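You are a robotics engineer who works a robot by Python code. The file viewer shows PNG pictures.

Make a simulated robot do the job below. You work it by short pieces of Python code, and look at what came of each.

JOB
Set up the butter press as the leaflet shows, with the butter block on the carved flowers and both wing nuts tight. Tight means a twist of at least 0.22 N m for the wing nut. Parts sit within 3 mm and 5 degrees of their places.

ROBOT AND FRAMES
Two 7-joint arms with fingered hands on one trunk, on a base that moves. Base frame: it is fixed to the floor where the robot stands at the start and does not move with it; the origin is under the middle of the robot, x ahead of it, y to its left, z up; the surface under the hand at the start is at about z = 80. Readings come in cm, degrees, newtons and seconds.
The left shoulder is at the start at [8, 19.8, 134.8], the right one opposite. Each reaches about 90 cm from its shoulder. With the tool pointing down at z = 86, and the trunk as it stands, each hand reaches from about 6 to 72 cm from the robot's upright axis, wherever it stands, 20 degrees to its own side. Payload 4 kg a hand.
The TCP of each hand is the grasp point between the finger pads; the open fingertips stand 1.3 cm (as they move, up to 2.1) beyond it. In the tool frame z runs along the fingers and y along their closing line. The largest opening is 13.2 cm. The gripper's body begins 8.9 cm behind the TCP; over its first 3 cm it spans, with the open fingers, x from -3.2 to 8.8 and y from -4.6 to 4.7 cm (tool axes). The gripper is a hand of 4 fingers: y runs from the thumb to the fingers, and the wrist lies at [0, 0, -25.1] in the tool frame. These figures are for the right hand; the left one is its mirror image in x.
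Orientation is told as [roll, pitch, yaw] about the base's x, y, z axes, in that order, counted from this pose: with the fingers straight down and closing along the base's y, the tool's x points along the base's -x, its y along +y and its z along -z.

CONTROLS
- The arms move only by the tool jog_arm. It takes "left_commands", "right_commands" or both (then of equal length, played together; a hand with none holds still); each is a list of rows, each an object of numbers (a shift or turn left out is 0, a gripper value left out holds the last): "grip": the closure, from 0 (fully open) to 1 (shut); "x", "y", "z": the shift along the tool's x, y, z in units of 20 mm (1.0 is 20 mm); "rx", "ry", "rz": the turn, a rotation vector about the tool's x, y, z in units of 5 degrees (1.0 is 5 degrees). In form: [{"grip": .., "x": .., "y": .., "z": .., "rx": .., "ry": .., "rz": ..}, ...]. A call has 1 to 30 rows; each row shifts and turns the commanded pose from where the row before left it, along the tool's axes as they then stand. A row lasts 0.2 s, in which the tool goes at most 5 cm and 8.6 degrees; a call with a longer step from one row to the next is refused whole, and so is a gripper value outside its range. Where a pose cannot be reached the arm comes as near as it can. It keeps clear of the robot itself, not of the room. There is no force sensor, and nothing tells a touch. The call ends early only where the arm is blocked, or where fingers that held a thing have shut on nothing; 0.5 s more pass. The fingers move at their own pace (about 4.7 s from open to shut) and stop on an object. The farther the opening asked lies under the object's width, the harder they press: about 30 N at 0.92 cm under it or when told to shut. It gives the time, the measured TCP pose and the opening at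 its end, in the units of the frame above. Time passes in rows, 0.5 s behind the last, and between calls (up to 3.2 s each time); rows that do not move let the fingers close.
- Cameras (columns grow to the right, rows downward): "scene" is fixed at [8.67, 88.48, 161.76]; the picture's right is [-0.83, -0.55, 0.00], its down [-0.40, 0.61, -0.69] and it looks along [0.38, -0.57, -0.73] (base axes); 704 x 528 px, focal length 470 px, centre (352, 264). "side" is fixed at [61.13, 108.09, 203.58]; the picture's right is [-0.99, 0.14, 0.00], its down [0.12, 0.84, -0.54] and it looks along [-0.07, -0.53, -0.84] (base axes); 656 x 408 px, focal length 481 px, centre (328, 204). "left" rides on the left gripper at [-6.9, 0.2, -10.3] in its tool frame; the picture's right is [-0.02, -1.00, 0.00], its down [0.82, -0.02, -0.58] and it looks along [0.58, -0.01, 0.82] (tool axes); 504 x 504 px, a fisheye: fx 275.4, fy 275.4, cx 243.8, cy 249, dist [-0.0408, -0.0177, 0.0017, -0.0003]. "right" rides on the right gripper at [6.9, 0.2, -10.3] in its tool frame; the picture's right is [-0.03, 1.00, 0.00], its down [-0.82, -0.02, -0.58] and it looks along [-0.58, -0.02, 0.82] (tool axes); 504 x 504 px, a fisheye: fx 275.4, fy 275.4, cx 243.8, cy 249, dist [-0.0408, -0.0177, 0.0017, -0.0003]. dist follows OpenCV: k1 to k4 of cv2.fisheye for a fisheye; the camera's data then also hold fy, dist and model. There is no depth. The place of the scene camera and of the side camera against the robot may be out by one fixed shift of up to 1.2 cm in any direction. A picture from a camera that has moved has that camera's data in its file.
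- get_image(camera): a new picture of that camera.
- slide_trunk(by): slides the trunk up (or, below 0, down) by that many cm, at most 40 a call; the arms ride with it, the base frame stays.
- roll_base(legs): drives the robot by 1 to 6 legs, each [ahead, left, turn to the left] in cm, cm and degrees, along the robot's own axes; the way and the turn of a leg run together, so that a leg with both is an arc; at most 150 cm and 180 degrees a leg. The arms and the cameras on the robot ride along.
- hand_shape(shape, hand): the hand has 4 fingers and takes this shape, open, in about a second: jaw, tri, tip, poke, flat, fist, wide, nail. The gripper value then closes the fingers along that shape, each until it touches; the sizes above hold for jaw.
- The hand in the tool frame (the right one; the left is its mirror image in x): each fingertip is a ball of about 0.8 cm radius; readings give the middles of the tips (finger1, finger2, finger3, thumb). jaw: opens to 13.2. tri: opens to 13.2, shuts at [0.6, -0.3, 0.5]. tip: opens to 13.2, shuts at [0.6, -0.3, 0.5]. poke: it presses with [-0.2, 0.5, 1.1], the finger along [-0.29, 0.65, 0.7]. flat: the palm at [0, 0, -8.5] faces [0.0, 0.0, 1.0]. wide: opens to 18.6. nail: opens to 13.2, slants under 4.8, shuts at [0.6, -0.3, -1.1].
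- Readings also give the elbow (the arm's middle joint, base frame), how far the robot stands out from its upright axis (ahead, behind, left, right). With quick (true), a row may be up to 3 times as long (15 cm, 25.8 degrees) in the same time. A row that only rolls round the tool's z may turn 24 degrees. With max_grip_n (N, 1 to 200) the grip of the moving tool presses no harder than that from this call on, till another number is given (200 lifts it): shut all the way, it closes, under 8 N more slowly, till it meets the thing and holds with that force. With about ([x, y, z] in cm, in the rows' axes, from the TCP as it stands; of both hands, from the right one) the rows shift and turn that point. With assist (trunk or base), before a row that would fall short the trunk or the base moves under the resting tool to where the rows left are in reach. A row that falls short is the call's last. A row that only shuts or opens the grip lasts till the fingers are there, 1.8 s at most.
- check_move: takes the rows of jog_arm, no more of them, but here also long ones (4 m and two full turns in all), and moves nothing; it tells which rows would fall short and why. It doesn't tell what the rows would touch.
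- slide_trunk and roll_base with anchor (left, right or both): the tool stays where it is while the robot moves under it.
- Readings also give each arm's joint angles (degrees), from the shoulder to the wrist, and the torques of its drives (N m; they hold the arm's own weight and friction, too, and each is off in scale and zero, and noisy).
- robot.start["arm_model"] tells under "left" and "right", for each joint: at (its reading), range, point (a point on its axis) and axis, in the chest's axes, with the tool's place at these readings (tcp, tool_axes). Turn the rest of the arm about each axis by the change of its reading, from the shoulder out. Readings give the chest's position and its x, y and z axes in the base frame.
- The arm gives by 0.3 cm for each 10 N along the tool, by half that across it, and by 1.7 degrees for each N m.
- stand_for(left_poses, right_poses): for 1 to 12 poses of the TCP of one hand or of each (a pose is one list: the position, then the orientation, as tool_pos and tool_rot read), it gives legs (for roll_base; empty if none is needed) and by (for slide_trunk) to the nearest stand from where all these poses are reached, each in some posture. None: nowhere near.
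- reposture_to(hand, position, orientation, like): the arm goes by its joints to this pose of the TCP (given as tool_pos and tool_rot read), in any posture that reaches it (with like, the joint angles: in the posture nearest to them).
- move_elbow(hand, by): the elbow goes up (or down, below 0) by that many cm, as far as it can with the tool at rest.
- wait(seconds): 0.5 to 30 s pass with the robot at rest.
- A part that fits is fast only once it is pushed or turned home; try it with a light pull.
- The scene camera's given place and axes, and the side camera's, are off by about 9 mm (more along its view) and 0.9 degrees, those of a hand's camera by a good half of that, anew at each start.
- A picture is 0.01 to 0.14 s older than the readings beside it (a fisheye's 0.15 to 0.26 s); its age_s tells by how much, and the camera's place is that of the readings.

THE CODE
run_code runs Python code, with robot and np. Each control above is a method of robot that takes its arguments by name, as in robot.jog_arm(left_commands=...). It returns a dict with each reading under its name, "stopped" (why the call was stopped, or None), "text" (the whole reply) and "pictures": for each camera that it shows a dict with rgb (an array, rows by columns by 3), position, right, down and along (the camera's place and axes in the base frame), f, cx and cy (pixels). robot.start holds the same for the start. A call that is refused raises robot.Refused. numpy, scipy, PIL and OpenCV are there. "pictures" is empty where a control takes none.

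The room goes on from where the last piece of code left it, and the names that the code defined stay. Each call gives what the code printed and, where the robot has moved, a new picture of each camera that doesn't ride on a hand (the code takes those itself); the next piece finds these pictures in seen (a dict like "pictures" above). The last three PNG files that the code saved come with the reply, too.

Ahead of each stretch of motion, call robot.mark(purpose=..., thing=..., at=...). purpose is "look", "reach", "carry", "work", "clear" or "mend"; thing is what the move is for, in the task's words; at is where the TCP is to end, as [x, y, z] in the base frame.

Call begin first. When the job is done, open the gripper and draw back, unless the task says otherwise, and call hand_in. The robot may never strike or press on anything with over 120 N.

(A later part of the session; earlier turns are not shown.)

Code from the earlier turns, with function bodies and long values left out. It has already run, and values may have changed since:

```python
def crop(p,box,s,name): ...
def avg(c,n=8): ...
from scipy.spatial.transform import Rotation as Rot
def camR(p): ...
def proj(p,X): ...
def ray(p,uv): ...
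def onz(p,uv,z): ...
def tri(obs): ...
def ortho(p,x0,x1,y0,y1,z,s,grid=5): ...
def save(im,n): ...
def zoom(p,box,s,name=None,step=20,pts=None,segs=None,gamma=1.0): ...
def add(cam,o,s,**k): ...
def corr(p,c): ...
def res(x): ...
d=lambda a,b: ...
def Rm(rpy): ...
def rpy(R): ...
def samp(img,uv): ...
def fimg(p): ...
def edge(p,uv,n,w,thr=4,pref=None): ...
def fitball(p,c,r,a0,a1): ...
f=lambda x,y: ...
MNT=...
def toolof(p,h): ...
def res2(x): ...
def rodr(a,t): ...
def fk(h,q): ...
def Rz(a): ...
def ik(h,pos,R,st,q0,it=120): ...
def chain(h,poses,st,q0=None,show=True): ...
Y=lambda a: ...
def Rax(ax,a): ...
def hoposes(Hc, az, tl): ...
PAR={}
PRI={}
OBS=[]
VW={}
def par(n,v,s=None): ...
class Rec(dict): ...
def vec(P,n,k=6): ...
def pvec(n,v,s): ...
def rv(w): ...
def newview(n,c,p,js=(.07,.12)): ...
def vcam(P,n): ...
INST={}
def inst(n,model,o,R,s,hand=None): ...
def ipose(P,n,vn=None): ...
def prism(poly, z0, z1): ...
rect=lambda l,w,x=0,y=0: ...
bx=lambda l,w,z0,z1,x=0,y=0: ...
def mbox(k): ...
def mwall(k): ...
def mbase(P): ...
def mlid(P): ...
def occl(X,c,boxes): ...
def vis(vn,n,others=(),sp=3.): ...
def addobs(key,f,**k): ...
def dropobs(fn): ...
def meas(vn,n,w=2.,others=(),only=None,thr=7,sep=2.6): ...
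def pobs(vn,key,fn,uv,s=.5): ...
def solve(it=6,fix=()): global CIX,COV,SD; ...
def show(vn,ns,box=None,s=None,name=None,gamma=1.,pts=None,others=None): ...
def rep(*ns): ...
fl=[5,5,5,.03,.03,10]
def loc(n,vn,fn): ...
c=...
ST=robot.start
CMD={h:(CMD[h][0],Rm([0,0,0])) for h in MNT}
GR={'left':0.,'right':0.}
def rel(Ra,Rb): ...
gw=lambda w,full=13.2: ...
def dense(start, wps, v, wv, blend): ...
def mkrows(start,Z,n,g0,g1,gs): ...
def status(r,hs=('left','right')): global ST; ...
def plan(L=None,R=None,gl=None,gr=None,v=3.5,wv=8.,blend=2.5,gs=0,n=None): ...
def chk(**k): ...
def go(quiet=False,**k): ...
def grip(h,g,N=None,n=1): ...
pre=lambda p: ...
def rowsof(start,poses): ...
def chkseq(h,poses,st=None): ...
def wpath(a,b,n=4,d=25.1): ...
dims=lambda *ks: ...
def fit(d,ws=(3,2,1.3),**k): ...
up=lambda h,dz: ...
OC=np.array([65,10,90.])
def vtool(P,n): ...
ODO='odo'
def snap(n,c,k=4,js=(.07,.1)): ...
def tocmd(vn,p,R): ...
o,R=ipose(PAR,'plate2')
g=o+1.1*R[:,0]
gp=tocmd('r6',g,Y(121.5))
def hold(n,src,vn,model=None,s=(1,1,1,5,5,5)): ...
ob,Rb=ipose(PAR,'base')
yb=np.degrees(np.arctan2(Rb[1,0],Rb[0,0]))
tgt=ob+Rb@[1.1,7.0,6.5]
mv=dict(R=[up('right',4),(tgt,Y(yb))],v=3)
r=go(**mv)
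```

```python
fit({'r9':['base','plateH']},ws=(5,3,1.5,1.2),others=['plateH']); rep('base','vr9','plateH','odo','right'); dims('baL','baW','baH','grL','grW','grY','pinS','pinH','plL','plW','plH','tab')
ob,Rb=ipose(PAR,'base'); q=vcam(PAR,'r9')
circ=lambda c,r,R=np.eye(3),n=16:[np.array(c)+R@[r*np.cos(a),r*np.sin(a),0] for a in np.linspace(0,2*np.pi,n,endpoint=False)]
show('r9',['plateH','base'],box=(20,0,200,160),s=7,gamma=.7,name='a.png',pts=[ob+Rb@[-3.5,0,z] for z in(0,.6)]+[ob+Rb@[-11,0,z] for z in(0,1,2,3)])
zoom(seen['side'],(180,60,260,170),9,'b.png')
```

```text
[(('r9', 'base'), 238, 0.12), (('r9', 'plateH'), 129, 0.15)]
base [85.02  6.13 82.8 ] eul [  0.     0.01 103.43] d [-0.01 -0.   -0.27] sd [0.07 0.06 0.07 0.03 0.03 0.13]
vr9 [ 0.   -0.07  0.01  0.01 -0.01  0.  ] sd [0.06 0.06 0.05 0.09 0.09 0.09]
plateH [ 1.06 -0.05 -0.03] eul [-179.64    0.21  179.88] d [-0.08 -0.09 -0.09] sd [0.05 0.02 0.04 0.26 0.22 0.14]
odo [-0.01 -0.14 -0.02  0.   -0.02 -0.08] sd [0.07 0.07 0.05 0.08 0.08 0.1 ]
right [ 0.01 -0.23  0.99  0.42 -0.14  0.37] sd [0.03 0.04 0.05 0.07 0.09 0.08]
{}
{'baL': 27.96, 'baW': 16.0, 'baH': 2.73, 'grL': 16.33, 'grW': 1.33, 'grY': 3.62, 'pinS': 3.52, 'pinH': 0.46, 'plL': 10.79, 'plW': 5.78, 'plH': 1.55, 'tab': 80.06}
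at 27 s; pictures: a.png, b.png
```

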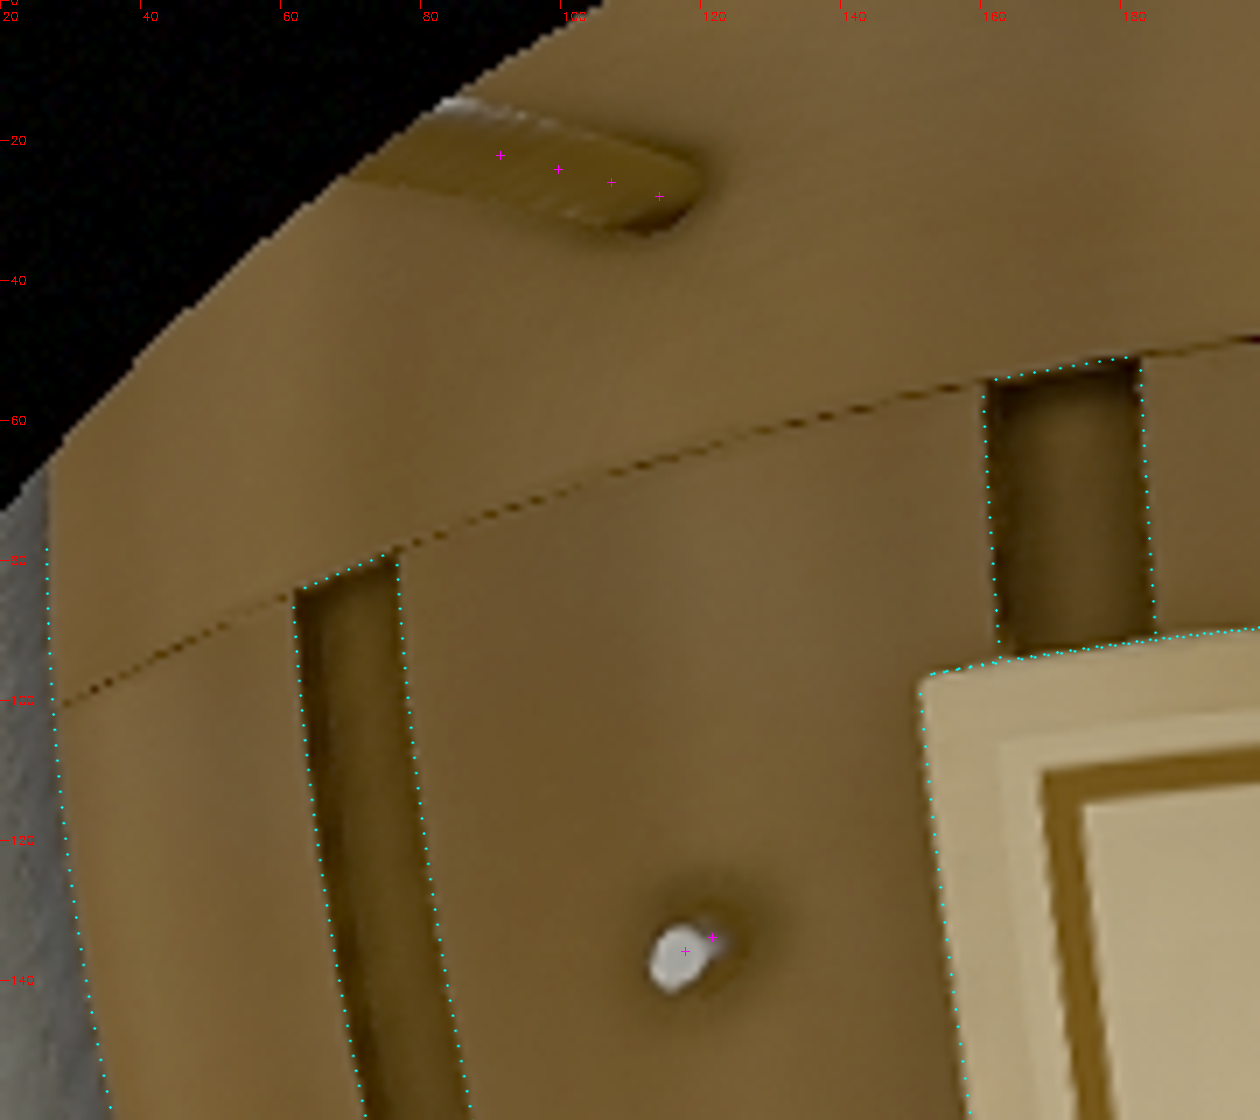

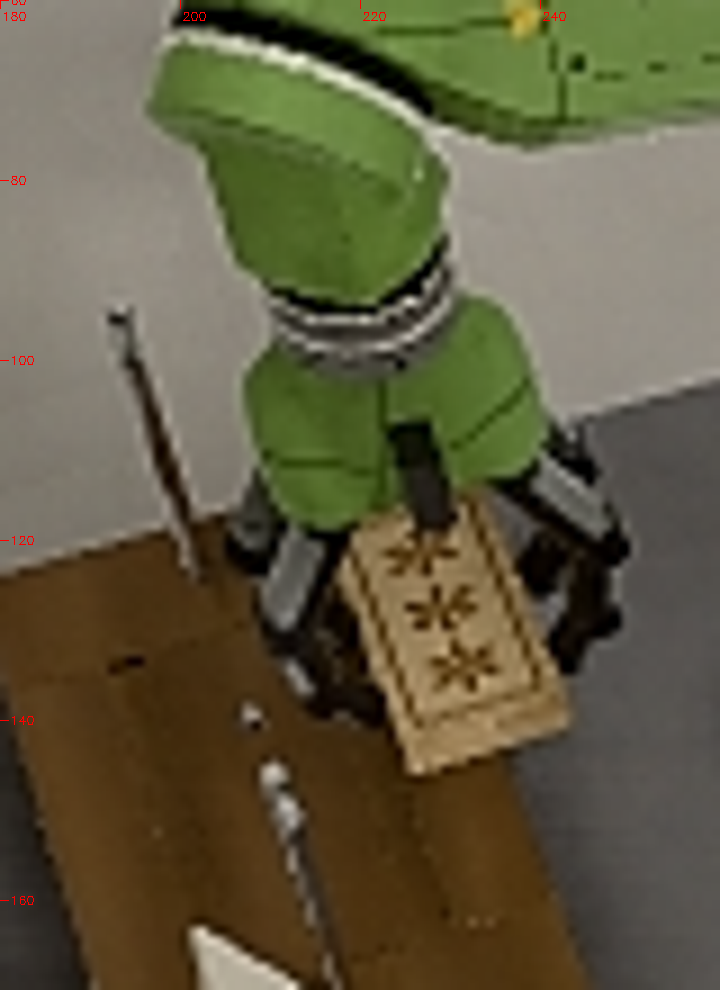

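```python
pobs('r9','pin',loc('base','r9',lambda P:[-P['pinS'],0,P['pinH']+.2]),np.array([116.8,137.]),.5)
pobs('r9','rod',loc('base','r9',lambda P:[-P['rodS'],0,0]),np.array([114.3,27.3]),.7); solve()
def onbase(p,yaw=0,b='base'):
    ob,Rb=ipose(PAR,b); return ob+Rb@np.array(p,float),Rb@Rz(yaw)
def aim(vn,n,o,R):
    oh,Rh=ipose(PAR,n); Q=R@Rh.T; return tocmd(vn,o-Q@oh,Q)
def inbase(vn,n,R0=np.eye(3),pt=(0,0,0),b='base'):
    o,R=ipose(PAR,n,vn); ob,Rb=ipose(PAR,b); p=(o+R@np.array(pt,float)-ob)@Rb; w=np.degrees(Rot.from_matrix(Rb.T@R@R0.T).as_rotvec()); print(n,'in base',p,'rot',w); return p,w
t=aim('r9','plateH',*onbase([0,0,2.7]))
r=go(R=[(t[0]+[0,0,1.5],t[1]),t],v=2.2)
snap('r10','right',6); fit({'r10':['base','plateH']},ws=(5,3,1.5,1.2),others=['plateH']); rep('vr10','plateH'); inbase('r10','plateH')
show('r10',['plateH','base'],box=(0,0,504,504),s=2.2,gamma=.7,name='a.png')
```

```text
t 29.1 right [84.86  7.17 85.43] [ -0.5   0.2 102.9] dpos [-0.16 -0.25  0.08] drot [-0.12  0.13  0.45] w 5.28
   q [-18.0, 31.1, 33.9, 21.3, 147.3, 103.6, -30.7] tq [-1.4, 21.88, 16.3, 6.65, 0.3, 0.06, -0.27] tips [[1.82, 3.26, 0.58], [-1.86, 3.42, 0.53], [-1.81, -3.53, 0.45], [1.86, -3.54, 0.41]]
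   base [23.79, 13.63, -3.1] chest [23.96, 13.35, 134.49]
[(('r10', 'base'), 331, 0.18), (('r10', 'plateH'), 128, 0.13)]
vr10 [-0.03  0.08  0.07 -0.02  0.06  0.05] sd [0.05 0.05 0.04 0.08 0.09 0.08]
plateH [ 1.06 -0.05 -0.03] eul [-179.6     0.22  179.9 ] d [-0.12 -0.1  -0.07] sd [0.05 0.02 0.04 0.24 0.2  0.12]
{}
plateH in base [ 0.   -0.04  2.79] rot [ 0.   -0.02 -0.27]
at 29 s; pictures: scene, side, a.png
```

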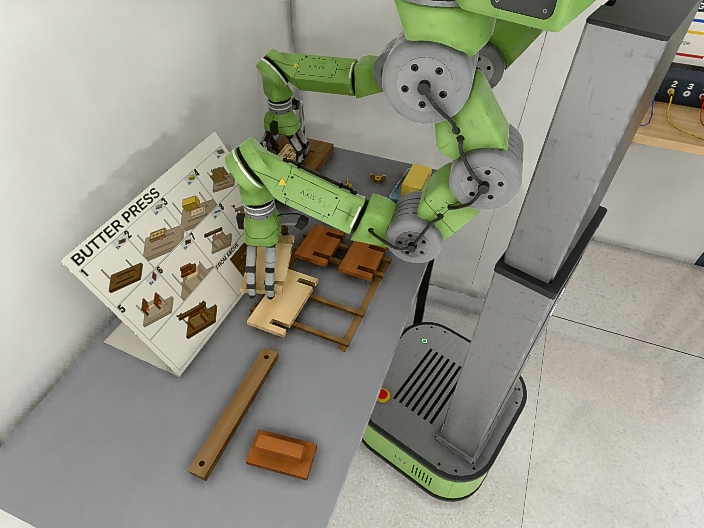

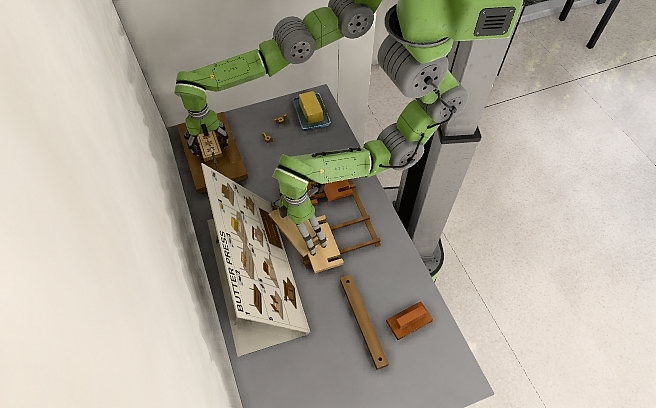

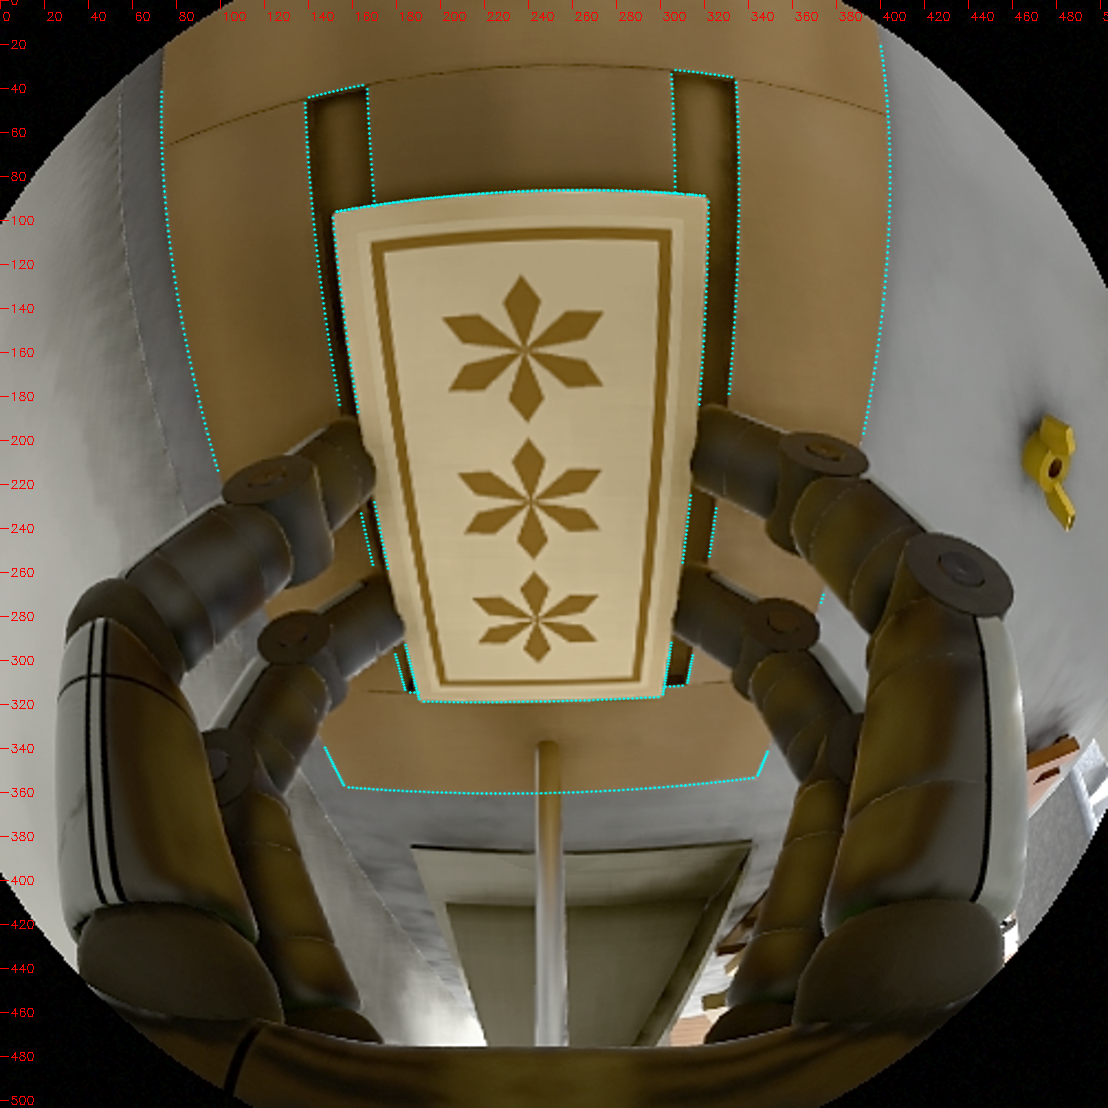

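```python
t=aim('r10','plateH',*onbase([0,0,1.25]))
robot.mark(purpose='work',thing='carved plate, pressed onto its pins',at=list(map(float,t[0])))
r=go(R=[t],v=.5,blend=1.5)
snap('r11','right',6); hold('plateH2','plateH','r11',s=(.3,.3,.3,2,2,2)); fit({'r11':['base','plateH2']},ws=(5,3,1.5,1.2),others=['plateH2']); rep('vr11','plateH2'); inbase('r11','plateH2')
show('r11',['plateH2','base'],box=(0,0,504,504),s=2,gamma=.7,name='a.png')
```

```text
t 30.3 right [84.69  7.22 84.33] [ -0.7   0.1 103.4] dpos [-0.29 -0.19  0.52] drot [0.07 0.   0.22] w 5.24
   q [-17.8, 32.3, 31.2, 21.2, 148.6, 101.1, -30.1] tq [-0.81, 17.74, 13.26, 4.52, 0.29, -0.2, -0.28] tips [[1.85, 3.45, 0.5], [-1.86, 3.42, 0.53], [-1.78, -3.46, 0.47], [1.78, -3.44, 0.54]]
   base [23.78, 13.63, -3.1] chest [23.72, 13.36, 134.61]
[(('r11', 'base'), 338, 0.15), (('r11', 'plateH2'), 88, 0.12)]
vr11 [ 0.09  0.03  0.    0.05 -0.02 -0.17] sd [0.04 0.04 0.04 0.07 0.08 0.07]
plateH2 [ 1.08 -0.03 -0.08] eul [-179.34    0.12  179.77] d [-0.26  0.1  -0.12] sd [0.07 0.03 0.05 0.61 0.35 0.14]
{}
plateH2 in base [-0.05 -0.03  1.61] rot [-0.02 -0.04 -0.03]
at 30 s; pictures: scene, side, a.png
```

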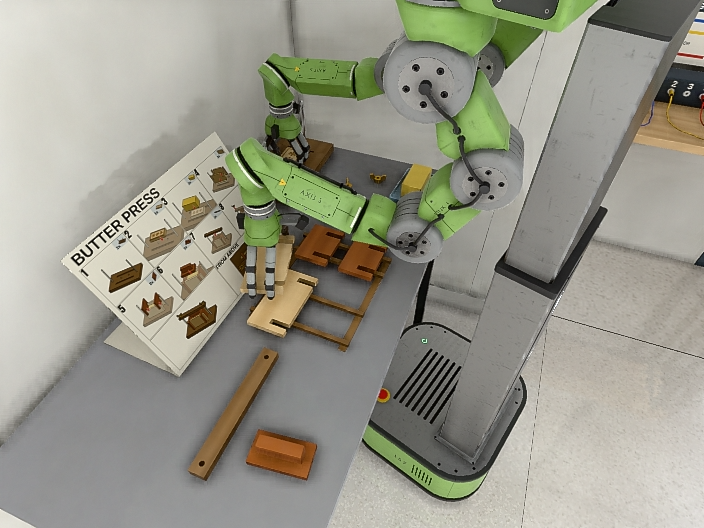

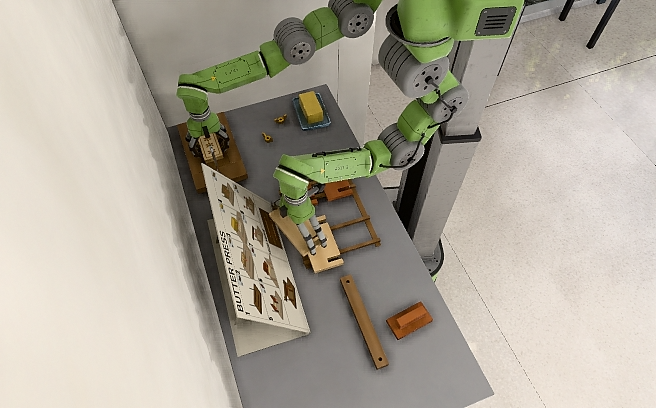

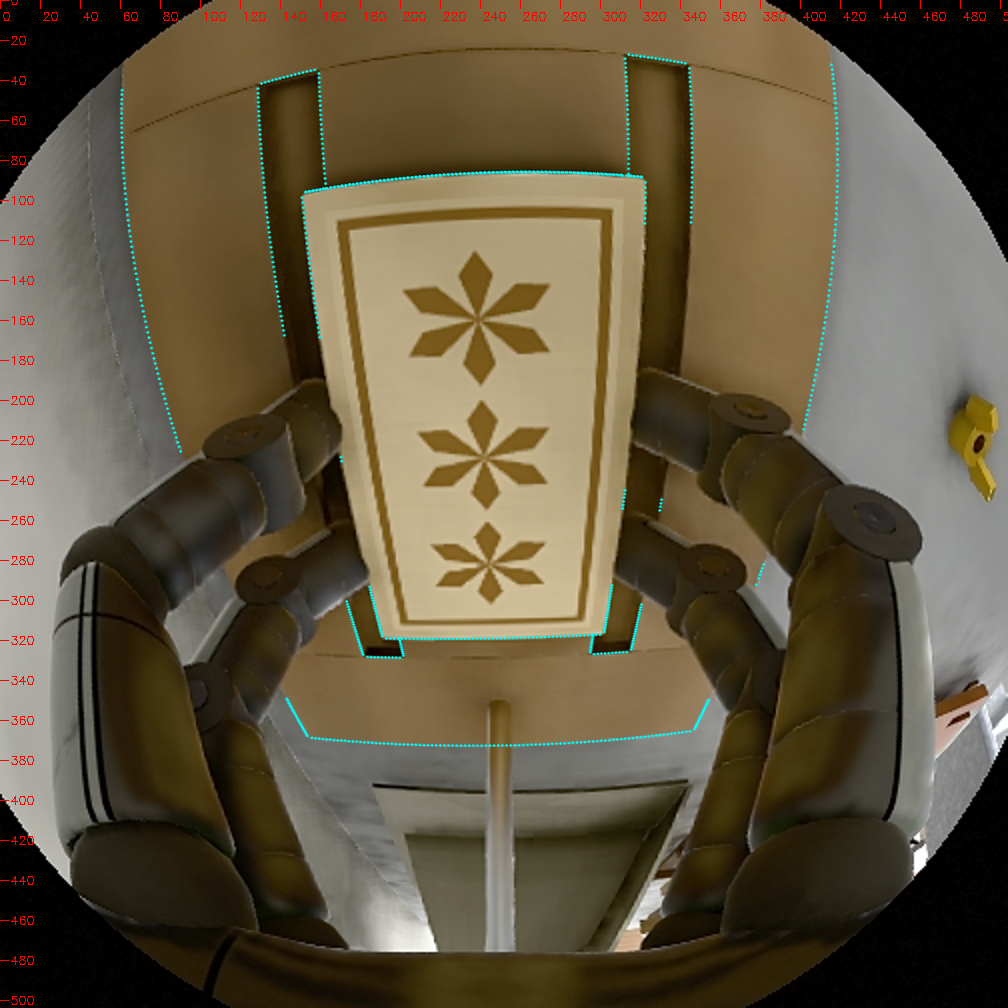

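```python
o,R=ipose(PAR,'butter'); yB=np.degrees(np.arctan2(R[1,0],R[0,0])); gB=o+.4*R[:,0]+[0,0,-1.2]; print(gB,yB)
t=tocmd('r7',gB+[0,0,4],Y(yB))
mv=dict(R=[up('right',4.5),(onbase([1,8,5.5])[0],CMD['right'][1]),t]); r=chk(**mv)
print(chkseq('right',mv['R']+[(gB,Y(yB))]))
assert 'every row' in r['text']
robot.mark(purpose='clear',thing='carved plate',at=list(map(float,up('right',4.5)[0])))
grip('right',gw(7.8))
robot.mark(purpose='reach',thing='butter block',at=list(map(float,gB)))
r=go(**mv)
snap('r12','right'); show('r12',['butter'],box=(0,0,504,504),s=1.8,gamma=.7,name='a.png')
```

```text
[50.97 -6.65 83.51] 100.67496605996438
15 rows: every row is in reach
right fingertips at the last pose, as now bent (base frame): [[48.0, -8.8, 87.1], [47.3, -5.3, 87.2], [54.0, -4.0, 87.1], [54.7, -7.6, 87.1]]
['every row is in reach']
t 32.0 right [85.16  7.28 84.27] [ -1.1   0.2 103.6] dpos [ 0.18 -0.13  0.46] drot [0.47 0.1  0.02] w 7.71
   q [-17.9, 32.2, 31.1, 21.4, 148.7, 100.6, -30.0] tq [-1.98, 13.26, 10.51, 1.93, 0.39, 1.39, -0.21] tips [[1.73, 4.55, 0.49], [-1.73, 4.56, 0.5], [-1.8, -4.83, 0.5], [1.82, -4.73, 0.54]]
   base [23.8, 13.64, -3.0] chest [24.01, 13.43, 134.43]
t 35.7 right [50.59 -6.42 87.74] [ -0.1   0.  100.8] dpos [-0.68 -0.09  0.09] drot [0.38 0.16 0.  ] w 7.97
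   q [-4.4, -66.2, 70.3, 96.4, 136.2, 125.0, -53.5] tq [-2.24, 0.0, 11.37, 6.77, 0.15, 0.15, -0.23] tips [[1.82, 4.72, 0.49], [-1.81, 4.66, 0.5], [-1.77, -4.65, 0.55], [1.82, -4.73, 0.54]]
   base [23.79, 13.64, -3.1] chest [23.73, 13.29, 134.1]
at 36 s; pictures: scene, side, a.png
```

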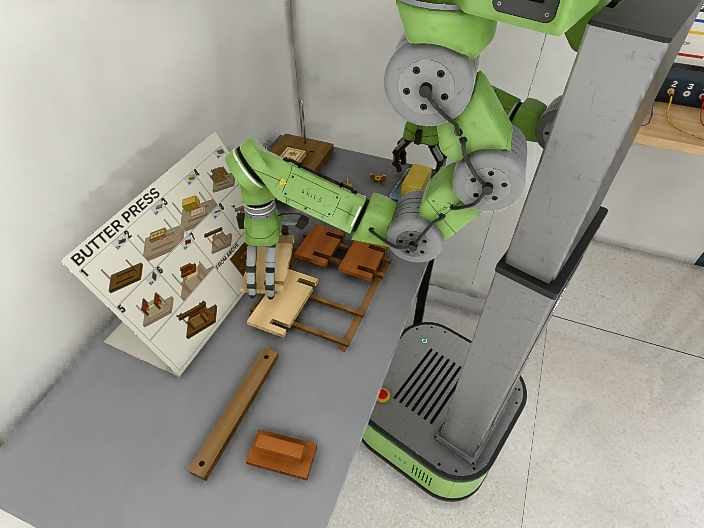

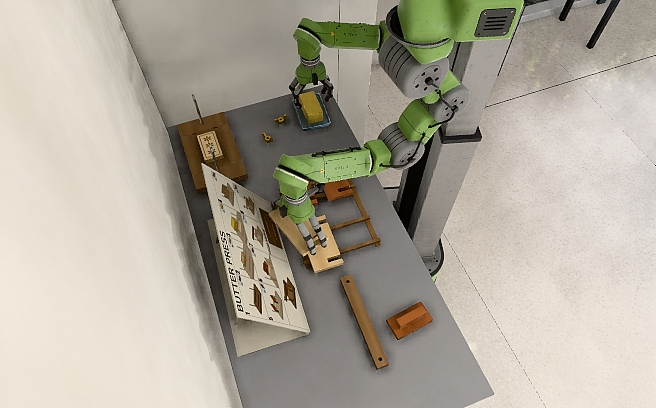

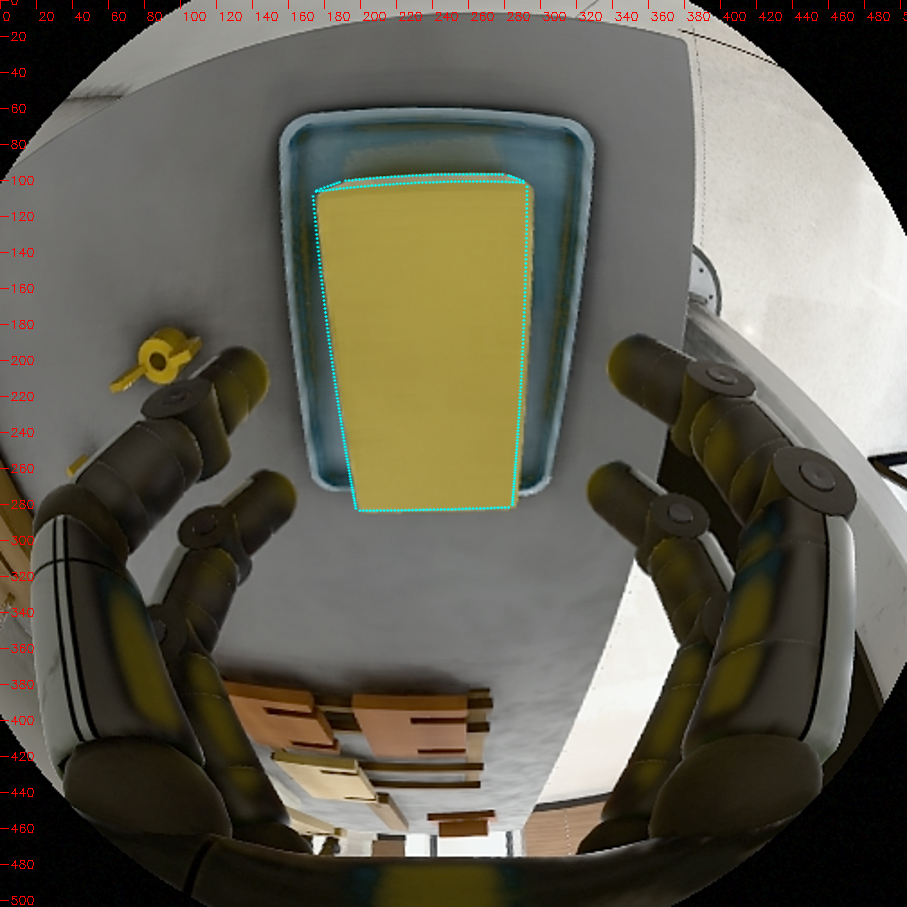

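```python
fit({'r12':['butter']},ws=(5,3,1.5)); rep('butter','vr12'); dims('buL','buW','buH')
o,R=ipose(PAR,'butter'); yB=np.degrees(np.arctan2(R[1,0],R[0,0])); gB=o+.4*R[:,0]+[0,0,-1.2]
t=tocmd('r12',gB,Y(yB)); r=go(R=[t],v=1.6)
snap('r13','right'); fit({'r13':['butter']},ws=(6,3,1.5)); rep('vr13'); print(vtool(PAR,'r13')[0]-gB)
im1=show('r13',['butter'],box=(60,0,440,400),s=1.8,gamma=.7)
assert np.abs(vec(PAR,'vr13')[:3]).max()<.3 and len([o for o in OBS if o['key']==('r13','butter')][0]['e'])>80
r=grip('right',1,8,n=2)
snap('r14','right'); hold('butH','butter','r14',s=(1,1,.1,.5,.5,5)); fit({'r14':['butH']},ws=(7,3,1.5)); rep('butH')
save(np.hstack([im1,show('r14',['butH'],box=(60,0,440,400),s=1.8,gamma=.7)]),'a.png')
```

```text
[(('r12', 'butter'), 212, 0.25)]
butter [51.04 -7.06 84.71] eul [ -0.     0.   100.72] d [-0.   -0.    0.12] sd [0.05 0.05 0.07 0.03 0.03 0.16]
vr12 [ 0.06  0.03 -0.06 -0.02 -0.01 -0.  ] sd [0.05 0.05 0.05 0.09 0.1  0.09]
{}
{'buL': 10.38, 'buW': 5.33, 'buH': 4.02}
t 38.1 right [51.28 -6.58 83.53] [  0.4   0.  100.5] dpos [-0.21 -0.11  0.04] drot [0.02 0.1  0.22] w 7.97
   q [-4.2, -58.7, 61.5, 94.3, 138.7, 120.4, -50.7] tq [-2.31, 0.5, 10.44, 6.27, 0.21, 0.03, -0.07] tips [[1.82, 4.72, 0.49], [-1.81, 4.66, 0.5], [-1.77, -4.65, 0.55], [1.82, -4.73, 0.54]]
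   base [23.79, 13.63, -3.1] chest [23.77, 13.2, 133.7]
[(('r13', 'butter'), 194, 0.23)]
vr13 [-0.02 -0.   -0.04 -0.01 -0.01  0.01] sd [0.04 0.04 0.04 0.09 0.1  0.09]
{}
[ 0.29 -0.04 -0.05]
t 40.1 right [51.27 -6.58 83.5 ] [  0.4   0.  100.5] dpos [-0.22 -0.11  0.01] drot [0.02 0.1  0.22] w 4.92
   q [-4.3, -58.6, 61.5, 94.3, 138.7, 120.4, -50.7] tq [-1.33, 0.99, 11.39, 7.38, 0.18, 0.12, -0.23] tips [[1.74, 3.27, 0.48], [-1.82, 3.44, 0.47], [-1.8, -3.18, 0.52], [1.74, -3.22, 0.56]]
   base [23.79, 13.63, -3.1] chest [23.77, 13.2, 133.7]
[(('r14', 'butH'), 209, 0.27)]
butH [ 0.37  0.08 -1.27] eul [179.71   0.77 179.52] d [-0.05 -0.73 -0.25] sd [0.03 0.03 0.05 0.37 0.17 0.15]
{}
at 40 s; pictures: scene, side, a.png
```

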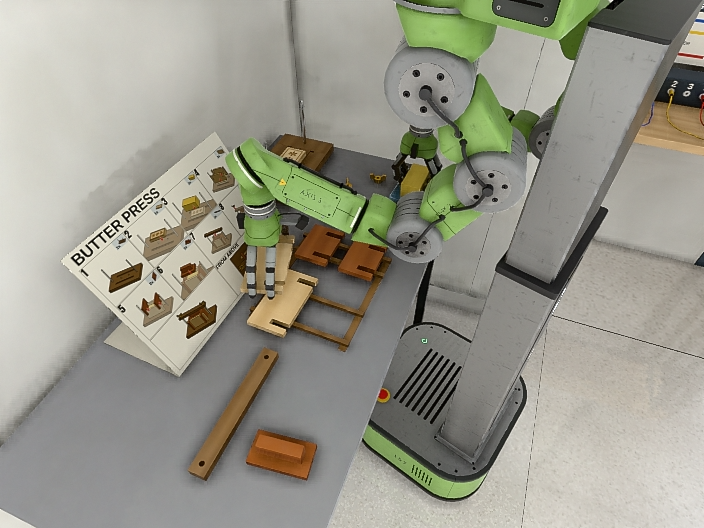

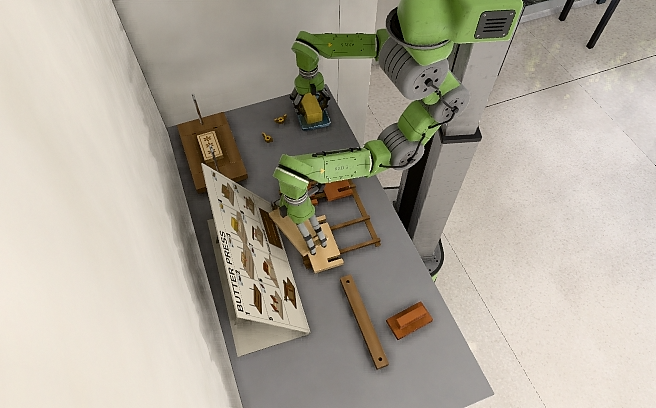

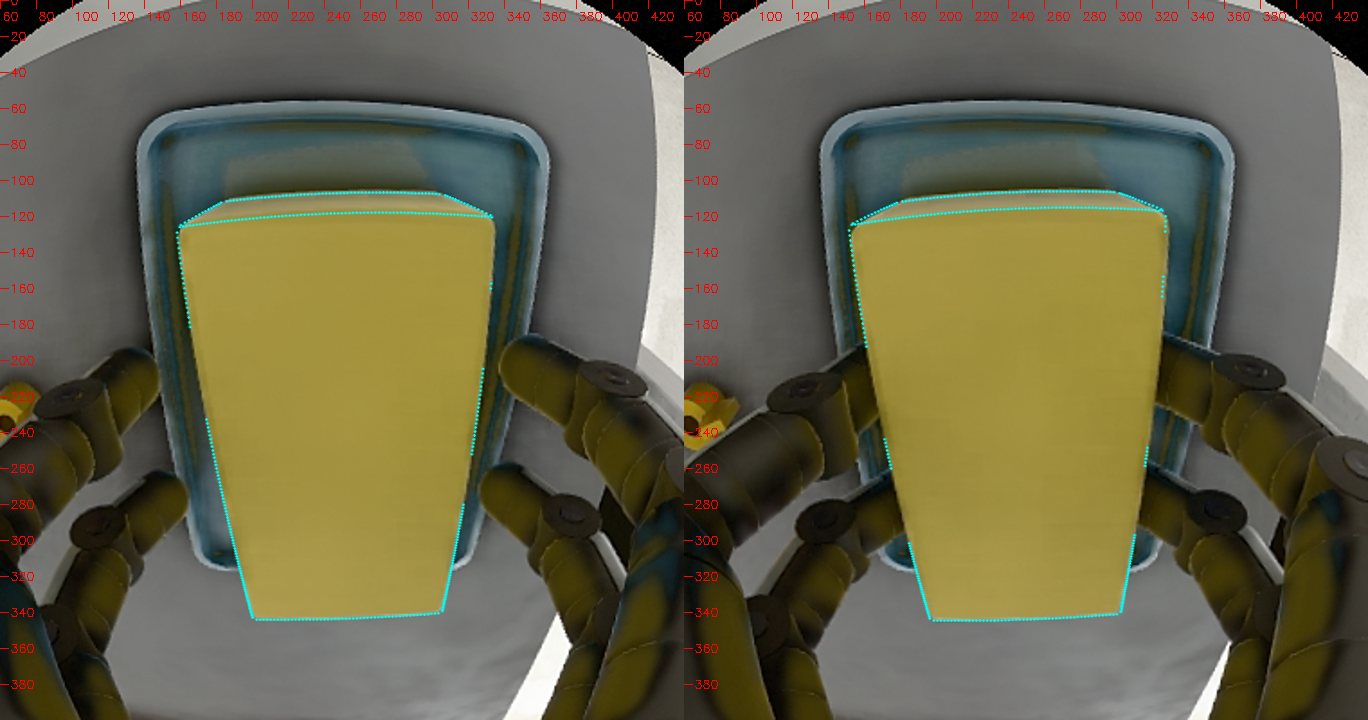

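```python
t=aim('r10','butH',*onbase([0,0,6.5])); robot.mark(purpose='carry',thing='butter block',at=list(map(float,t[0]-[0,0,.9])))
mv=dict(R=[up('right',3.5),aim('r10','butH',*onbase([0,9,7.6])),aim('r10','butH',*onbase([0,0,7.2])),t],v=2.8,blend=3); r=chk(**mv); assert 'every row' in r['text']
r=go(**mv)
snap('r15','right',6); hold('butH2','butH','r15',s=(.5,.5,.5,2,2,2)); fit({'r15':['base','butH2']},ws=(6,3,1.5,1.2),others=['butH2']); rep('vr15','butH2'); inbase('r15','butH2',pt=(0,0,-4))
show('r15',['butH2','base'],box=(0,0,504,504),s=2,gamma=.7,name='a.png')
```

```text
18 rows: every row is in reach
right fingertips at the last pose, as now bent (base frame): [[82.2, 4.1, 87.4], [81.3, 7.5, 87.3], [87.7, 9.0, 87.4], [88.6, 5.5, 87.4]]
t 44.4 right [84.88  6.64 87.81] [  0.    0.9 102.9] dpos [-0.38 -0.12  0.  ] drot [0.07 0.21 0.38] w 4.92
   q [-17.5, 31.6, 28.3, 35.3, 140.0, 116.9, -37.9] tq [-1.63, 22.41, 17.64, 8.33, 0.25, 0.03, -0.28] tips [[1.74, 3.27, 0.48], [-1.82, 3.44, 0.47], [-1.8, -3.18, 0.52], [1.74, -3.22, 0.56]]
   base [23.79, 13.63, -3.1] chest [23.88, 13.45, 133.51]
[(('r15', 'base'), 200, 0.17), (('r15', 'butH2'), 230, 0.16)]
vr15 [ 0.03  0.05 -0.01  0.1   0.03  0.05] sd [0.03 0.04 0.03 0.08 0.09 0.08]
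butH2 [ 0.4   0.1  -1.31] eul [179.33   0.38 179.73] d [0.38 0.38 0.22] sd [0.03 0.03 0.05 0.58 0.16 0.14]
{}
butH2 in base [-0.    0.01  2.36] rot [-0.64  0.28 -0.19]
at 44 s; pictures: scene, side, a.png
```

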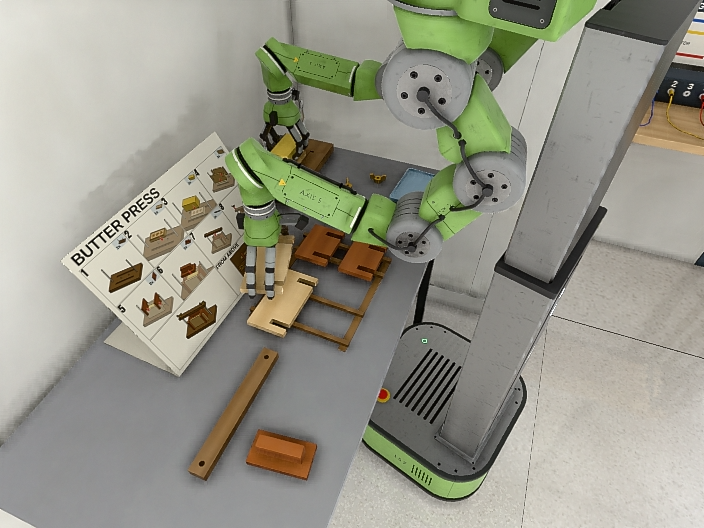

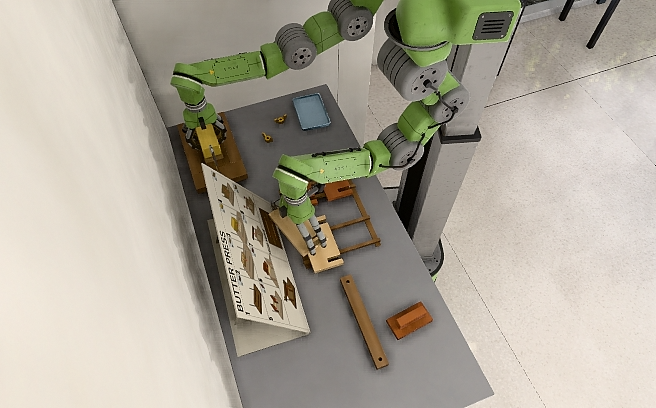

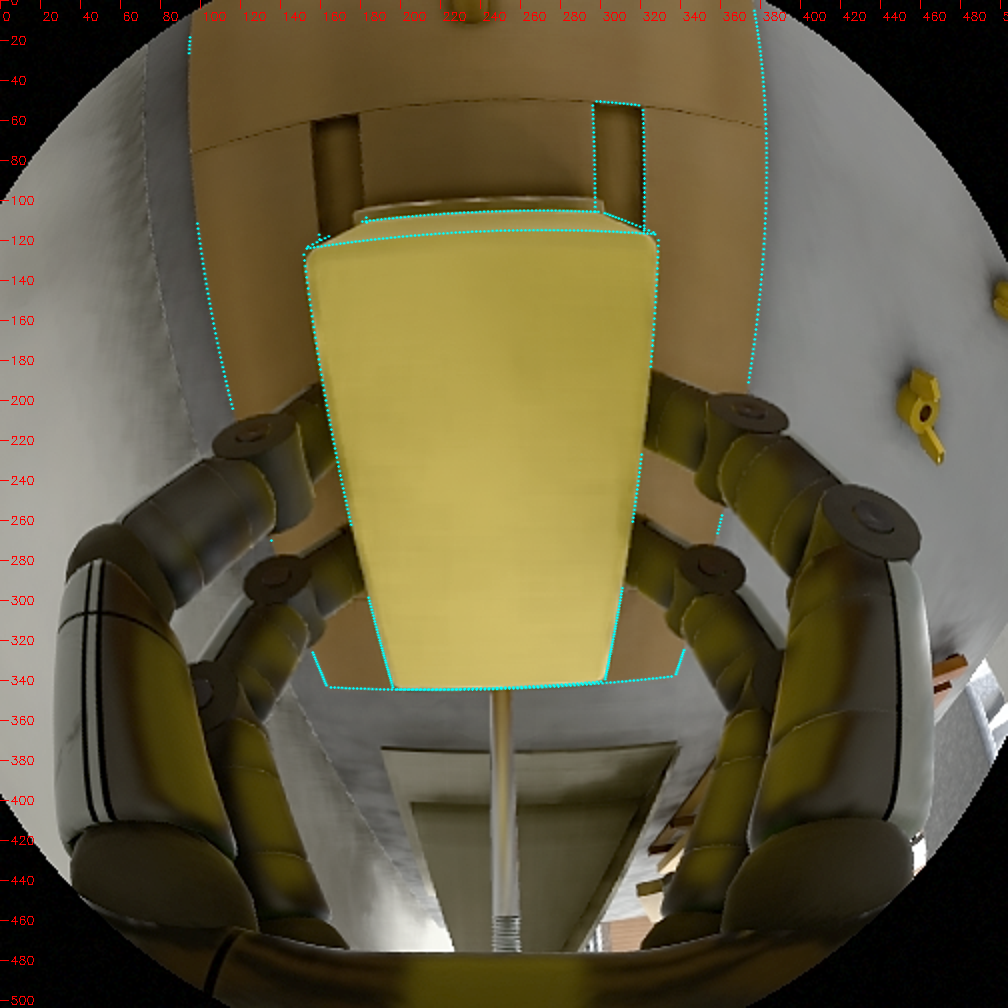

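```python
t=(CMD['right'][0]+[0,0,-.87],Rz(.2)@CMD['right'][1]); r=go(R=[t],v=.5,blend=1.2)
snap('r16','right',4); fit({'r16':['base','butH2']},ws=(4,2,1.2),others=['butH2']); p,w=inbase('r16','butH2',pt=(0,0,-4))
assert p[2]<1.8
robot.mark(purpose='clear',thing='butter block',at=list(map(float,up('right',4)[0])))
grip('right',gw(7))
snap('r17','right',4); inst('butP',mbox('bu'),*onbase([0,0,5.6]),fl); fit({'r17':['base','butP']},ws=(5,2,1.2),others=['butP']); inbase('r17','butP')
# finger joints from picture r9
q=vcam(PAR,'r9'); o,R=vtool(PAR,'r9'); c=(q['position']-o)@R
for uv in [(898,490),(1048,622),(291,520)]:
    dd=ray(q,np.array(uv)/2.4)@R; print('joint',c+dd*(2.8-c[0])/dd[0])
snap('l17','left'); hold('LNH',(lambda o,R,t,Q,t2,Q2:(t2+Q2@((o-t)@Q),Q2@Q.T@R))(*ipose(PAR,'LN'),*vtool(PAR,'l3'),*vtool(PAR,'l17')),'l17',model=mwall('lw')); fit({'l17':['LNH']},ws=(6,3,1.5)); rep('LNH')
save(np.hstack([show('r17',['butP','base'],box=(0,0,504,504),s=1.5,gamma=.7),show('l17',['LNH'],box=(0,0,504,504),s=1.5)]),'a.png')
```

```text
t 45.3 right [84.99  6.44 87.43] [  0.1   0.7 103.5] dpos [-0.27 -0.32  0.49] drot [-0.02  0.01 -0.02] w 4.92
   q [-17.5, 32.3, 27.0, 34.8, 140.8, 115.6, -37.7] tq [-1.47, 19.73, 14.7, 4.99, 0.48, -0.13, -0.12] tips [[1.74, 3.27, 0.48], [-1.82, 3.44, 0.47], [-1.8, -3.18, 0.52], [1.74, -3.22, 0.56]]
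   base [23.79, 13.63, -3.1] chest [23.83, 13.4, 133.69]
[(('r16', 'base'), 204, 0.13), (('r16', 'butH2'), 228, 0.19)]
butH2 in base [-0.05 -0.03  1.89] rot [-1.15 -0.05  0.25]
Traceback (most recent call last):
  File "code32", line 4, in <module>
    assert p[2]<1.8
           ^^^^^^^^
AssertionError
at 45 s; pictures: scene, side
```

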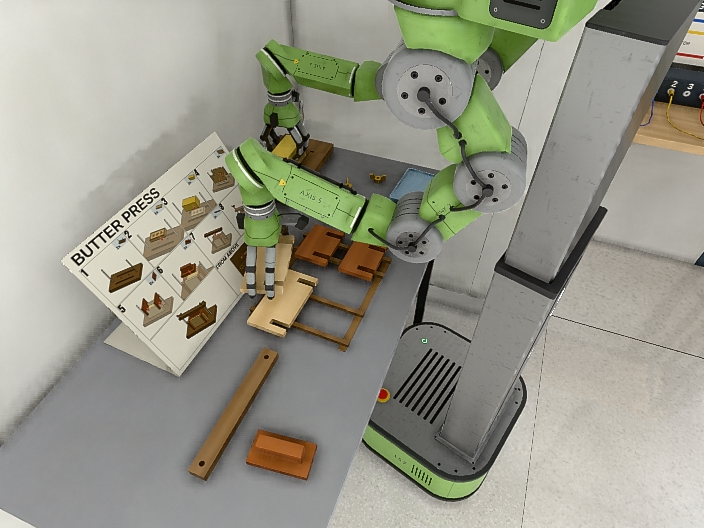

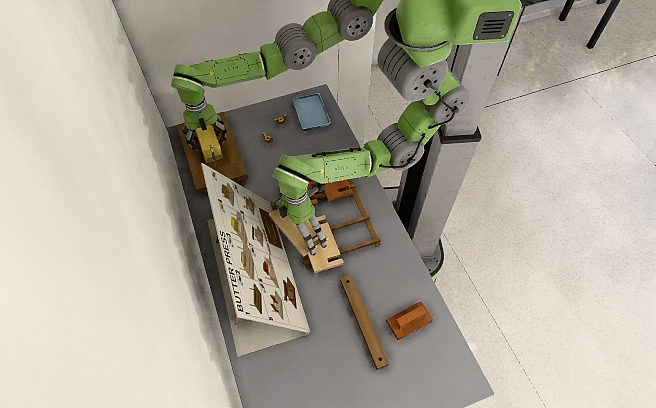

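```python
robot.mark(purpose='clear',thing='butter block',at=list(map(float,up('right',4)[0])))
def release(h,g,dz=0.,n=1):
    d=np.array([0,0,dz])@CMD[h][1]/2; rows=([dict(x=float(d[0]),y=float(d[1]),z=float(d[2]))] if dz else [])+[{'grip':float(g)}]*n
    r=robot.jog_arm(**{h+'_commands':rows}); CMD[h]=up(h,dz); GR[h]=g; status(r,[h]); return r
release('right',gw(7),.3)
snap('r17','right',4); inst('butP',mbox('bu'),*onbase([0,0,5.9]),fl); inst('plateP',mbox('pl'),*onbase([-.04,-.03,1.6]),[.1,.1,.1,.03,.03,.5]); fit({'r17':['base','butP']},ws=(5,2,1.2),others=['butP']); inbase('r17','butP')
q=vcam(PAR,'r9'); o,R=vtool(PAR,'r9'); c=(q['position']-o)@R
for uv in [(898,490),(1048,622),(291,520)]:
    dd=ray(q,np.array(uv)/2.4)@R; print('joint',c+dd*(2.8-c[0])/dd[0])
snap('l17','left'); hold('LNH',(lambda o,R,t,Q,t2,Q2:(t2+Q2@((o-t)@Q),Q2@Q.T@R))(*ipose(PAR,'LN'),*vtool(PAR,'l3'),*vtool(PAR,'l17')),'l17',model=mwall('lw')); fit({'l17':['LNH']},ws=(6,3,1.5)); rep('LNH')
save(np.hstack([show('r17',['butP','plateP','base'],box=(0,0,504,504),s=1.5,gamma=.7),show('l17',['LNH'],box=(0,0,504,504),s=1.5)]),'a.png')
snap('d17','side'); snap('s17','scene')
save(np.hstack([show('d17',['butP','plateP'],box=(185,105,245,175),s=11),show('s17',['butP','plateP'],box=(260,120,320,190),s=11)]),'b.png')
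```

```text
t 46.7 right [85.02  6.45 87.46] [  0.1   0.8 103.4] dpos [-0.24 -0.31  0.22] drot [-0.03  0.11  0.08] w 6.91
   q [-17.5, 32.3, 27.2, 34.9, 140.6, 115.8, -37.8] tq [-1.13, 21.27, 16.37, 6.08, 0.14, 0.07, -0.14] tips [[1.76, 4.18, 0.48], [-1.8, 4.29, 0.46], [-1.9, -4.31, 0.48], [1.8, -4.27, 0.54]]
   base [23.79, 13.64, -3.1] chest [23.98, 13.37, 133.47]
[(('r17', 'base'), 262, 0.15), (('r17', 'butP'), 219, 0.17)]
butP in base [ 0.   -0.03  5.92] rot [ 0.   -0.    0.39]
joint [ 2.8   4.55 -1.53]
joint [ 2.8   5.21 -4.72]
joint [ 2.8  -3.95 -1.92]
[(('l17', 'LNH'), 479, 0.24)]
LNH [ 0.29 -0.   -0.26] eul [-179.61   -0.08  -89.93] d [-0.09 -0.09 -0.11] sd [0.03 0.03 0.06 0.16 0.17 0.12]
{}
at 47 s; pictures: scene, side, a.png, b.png
```

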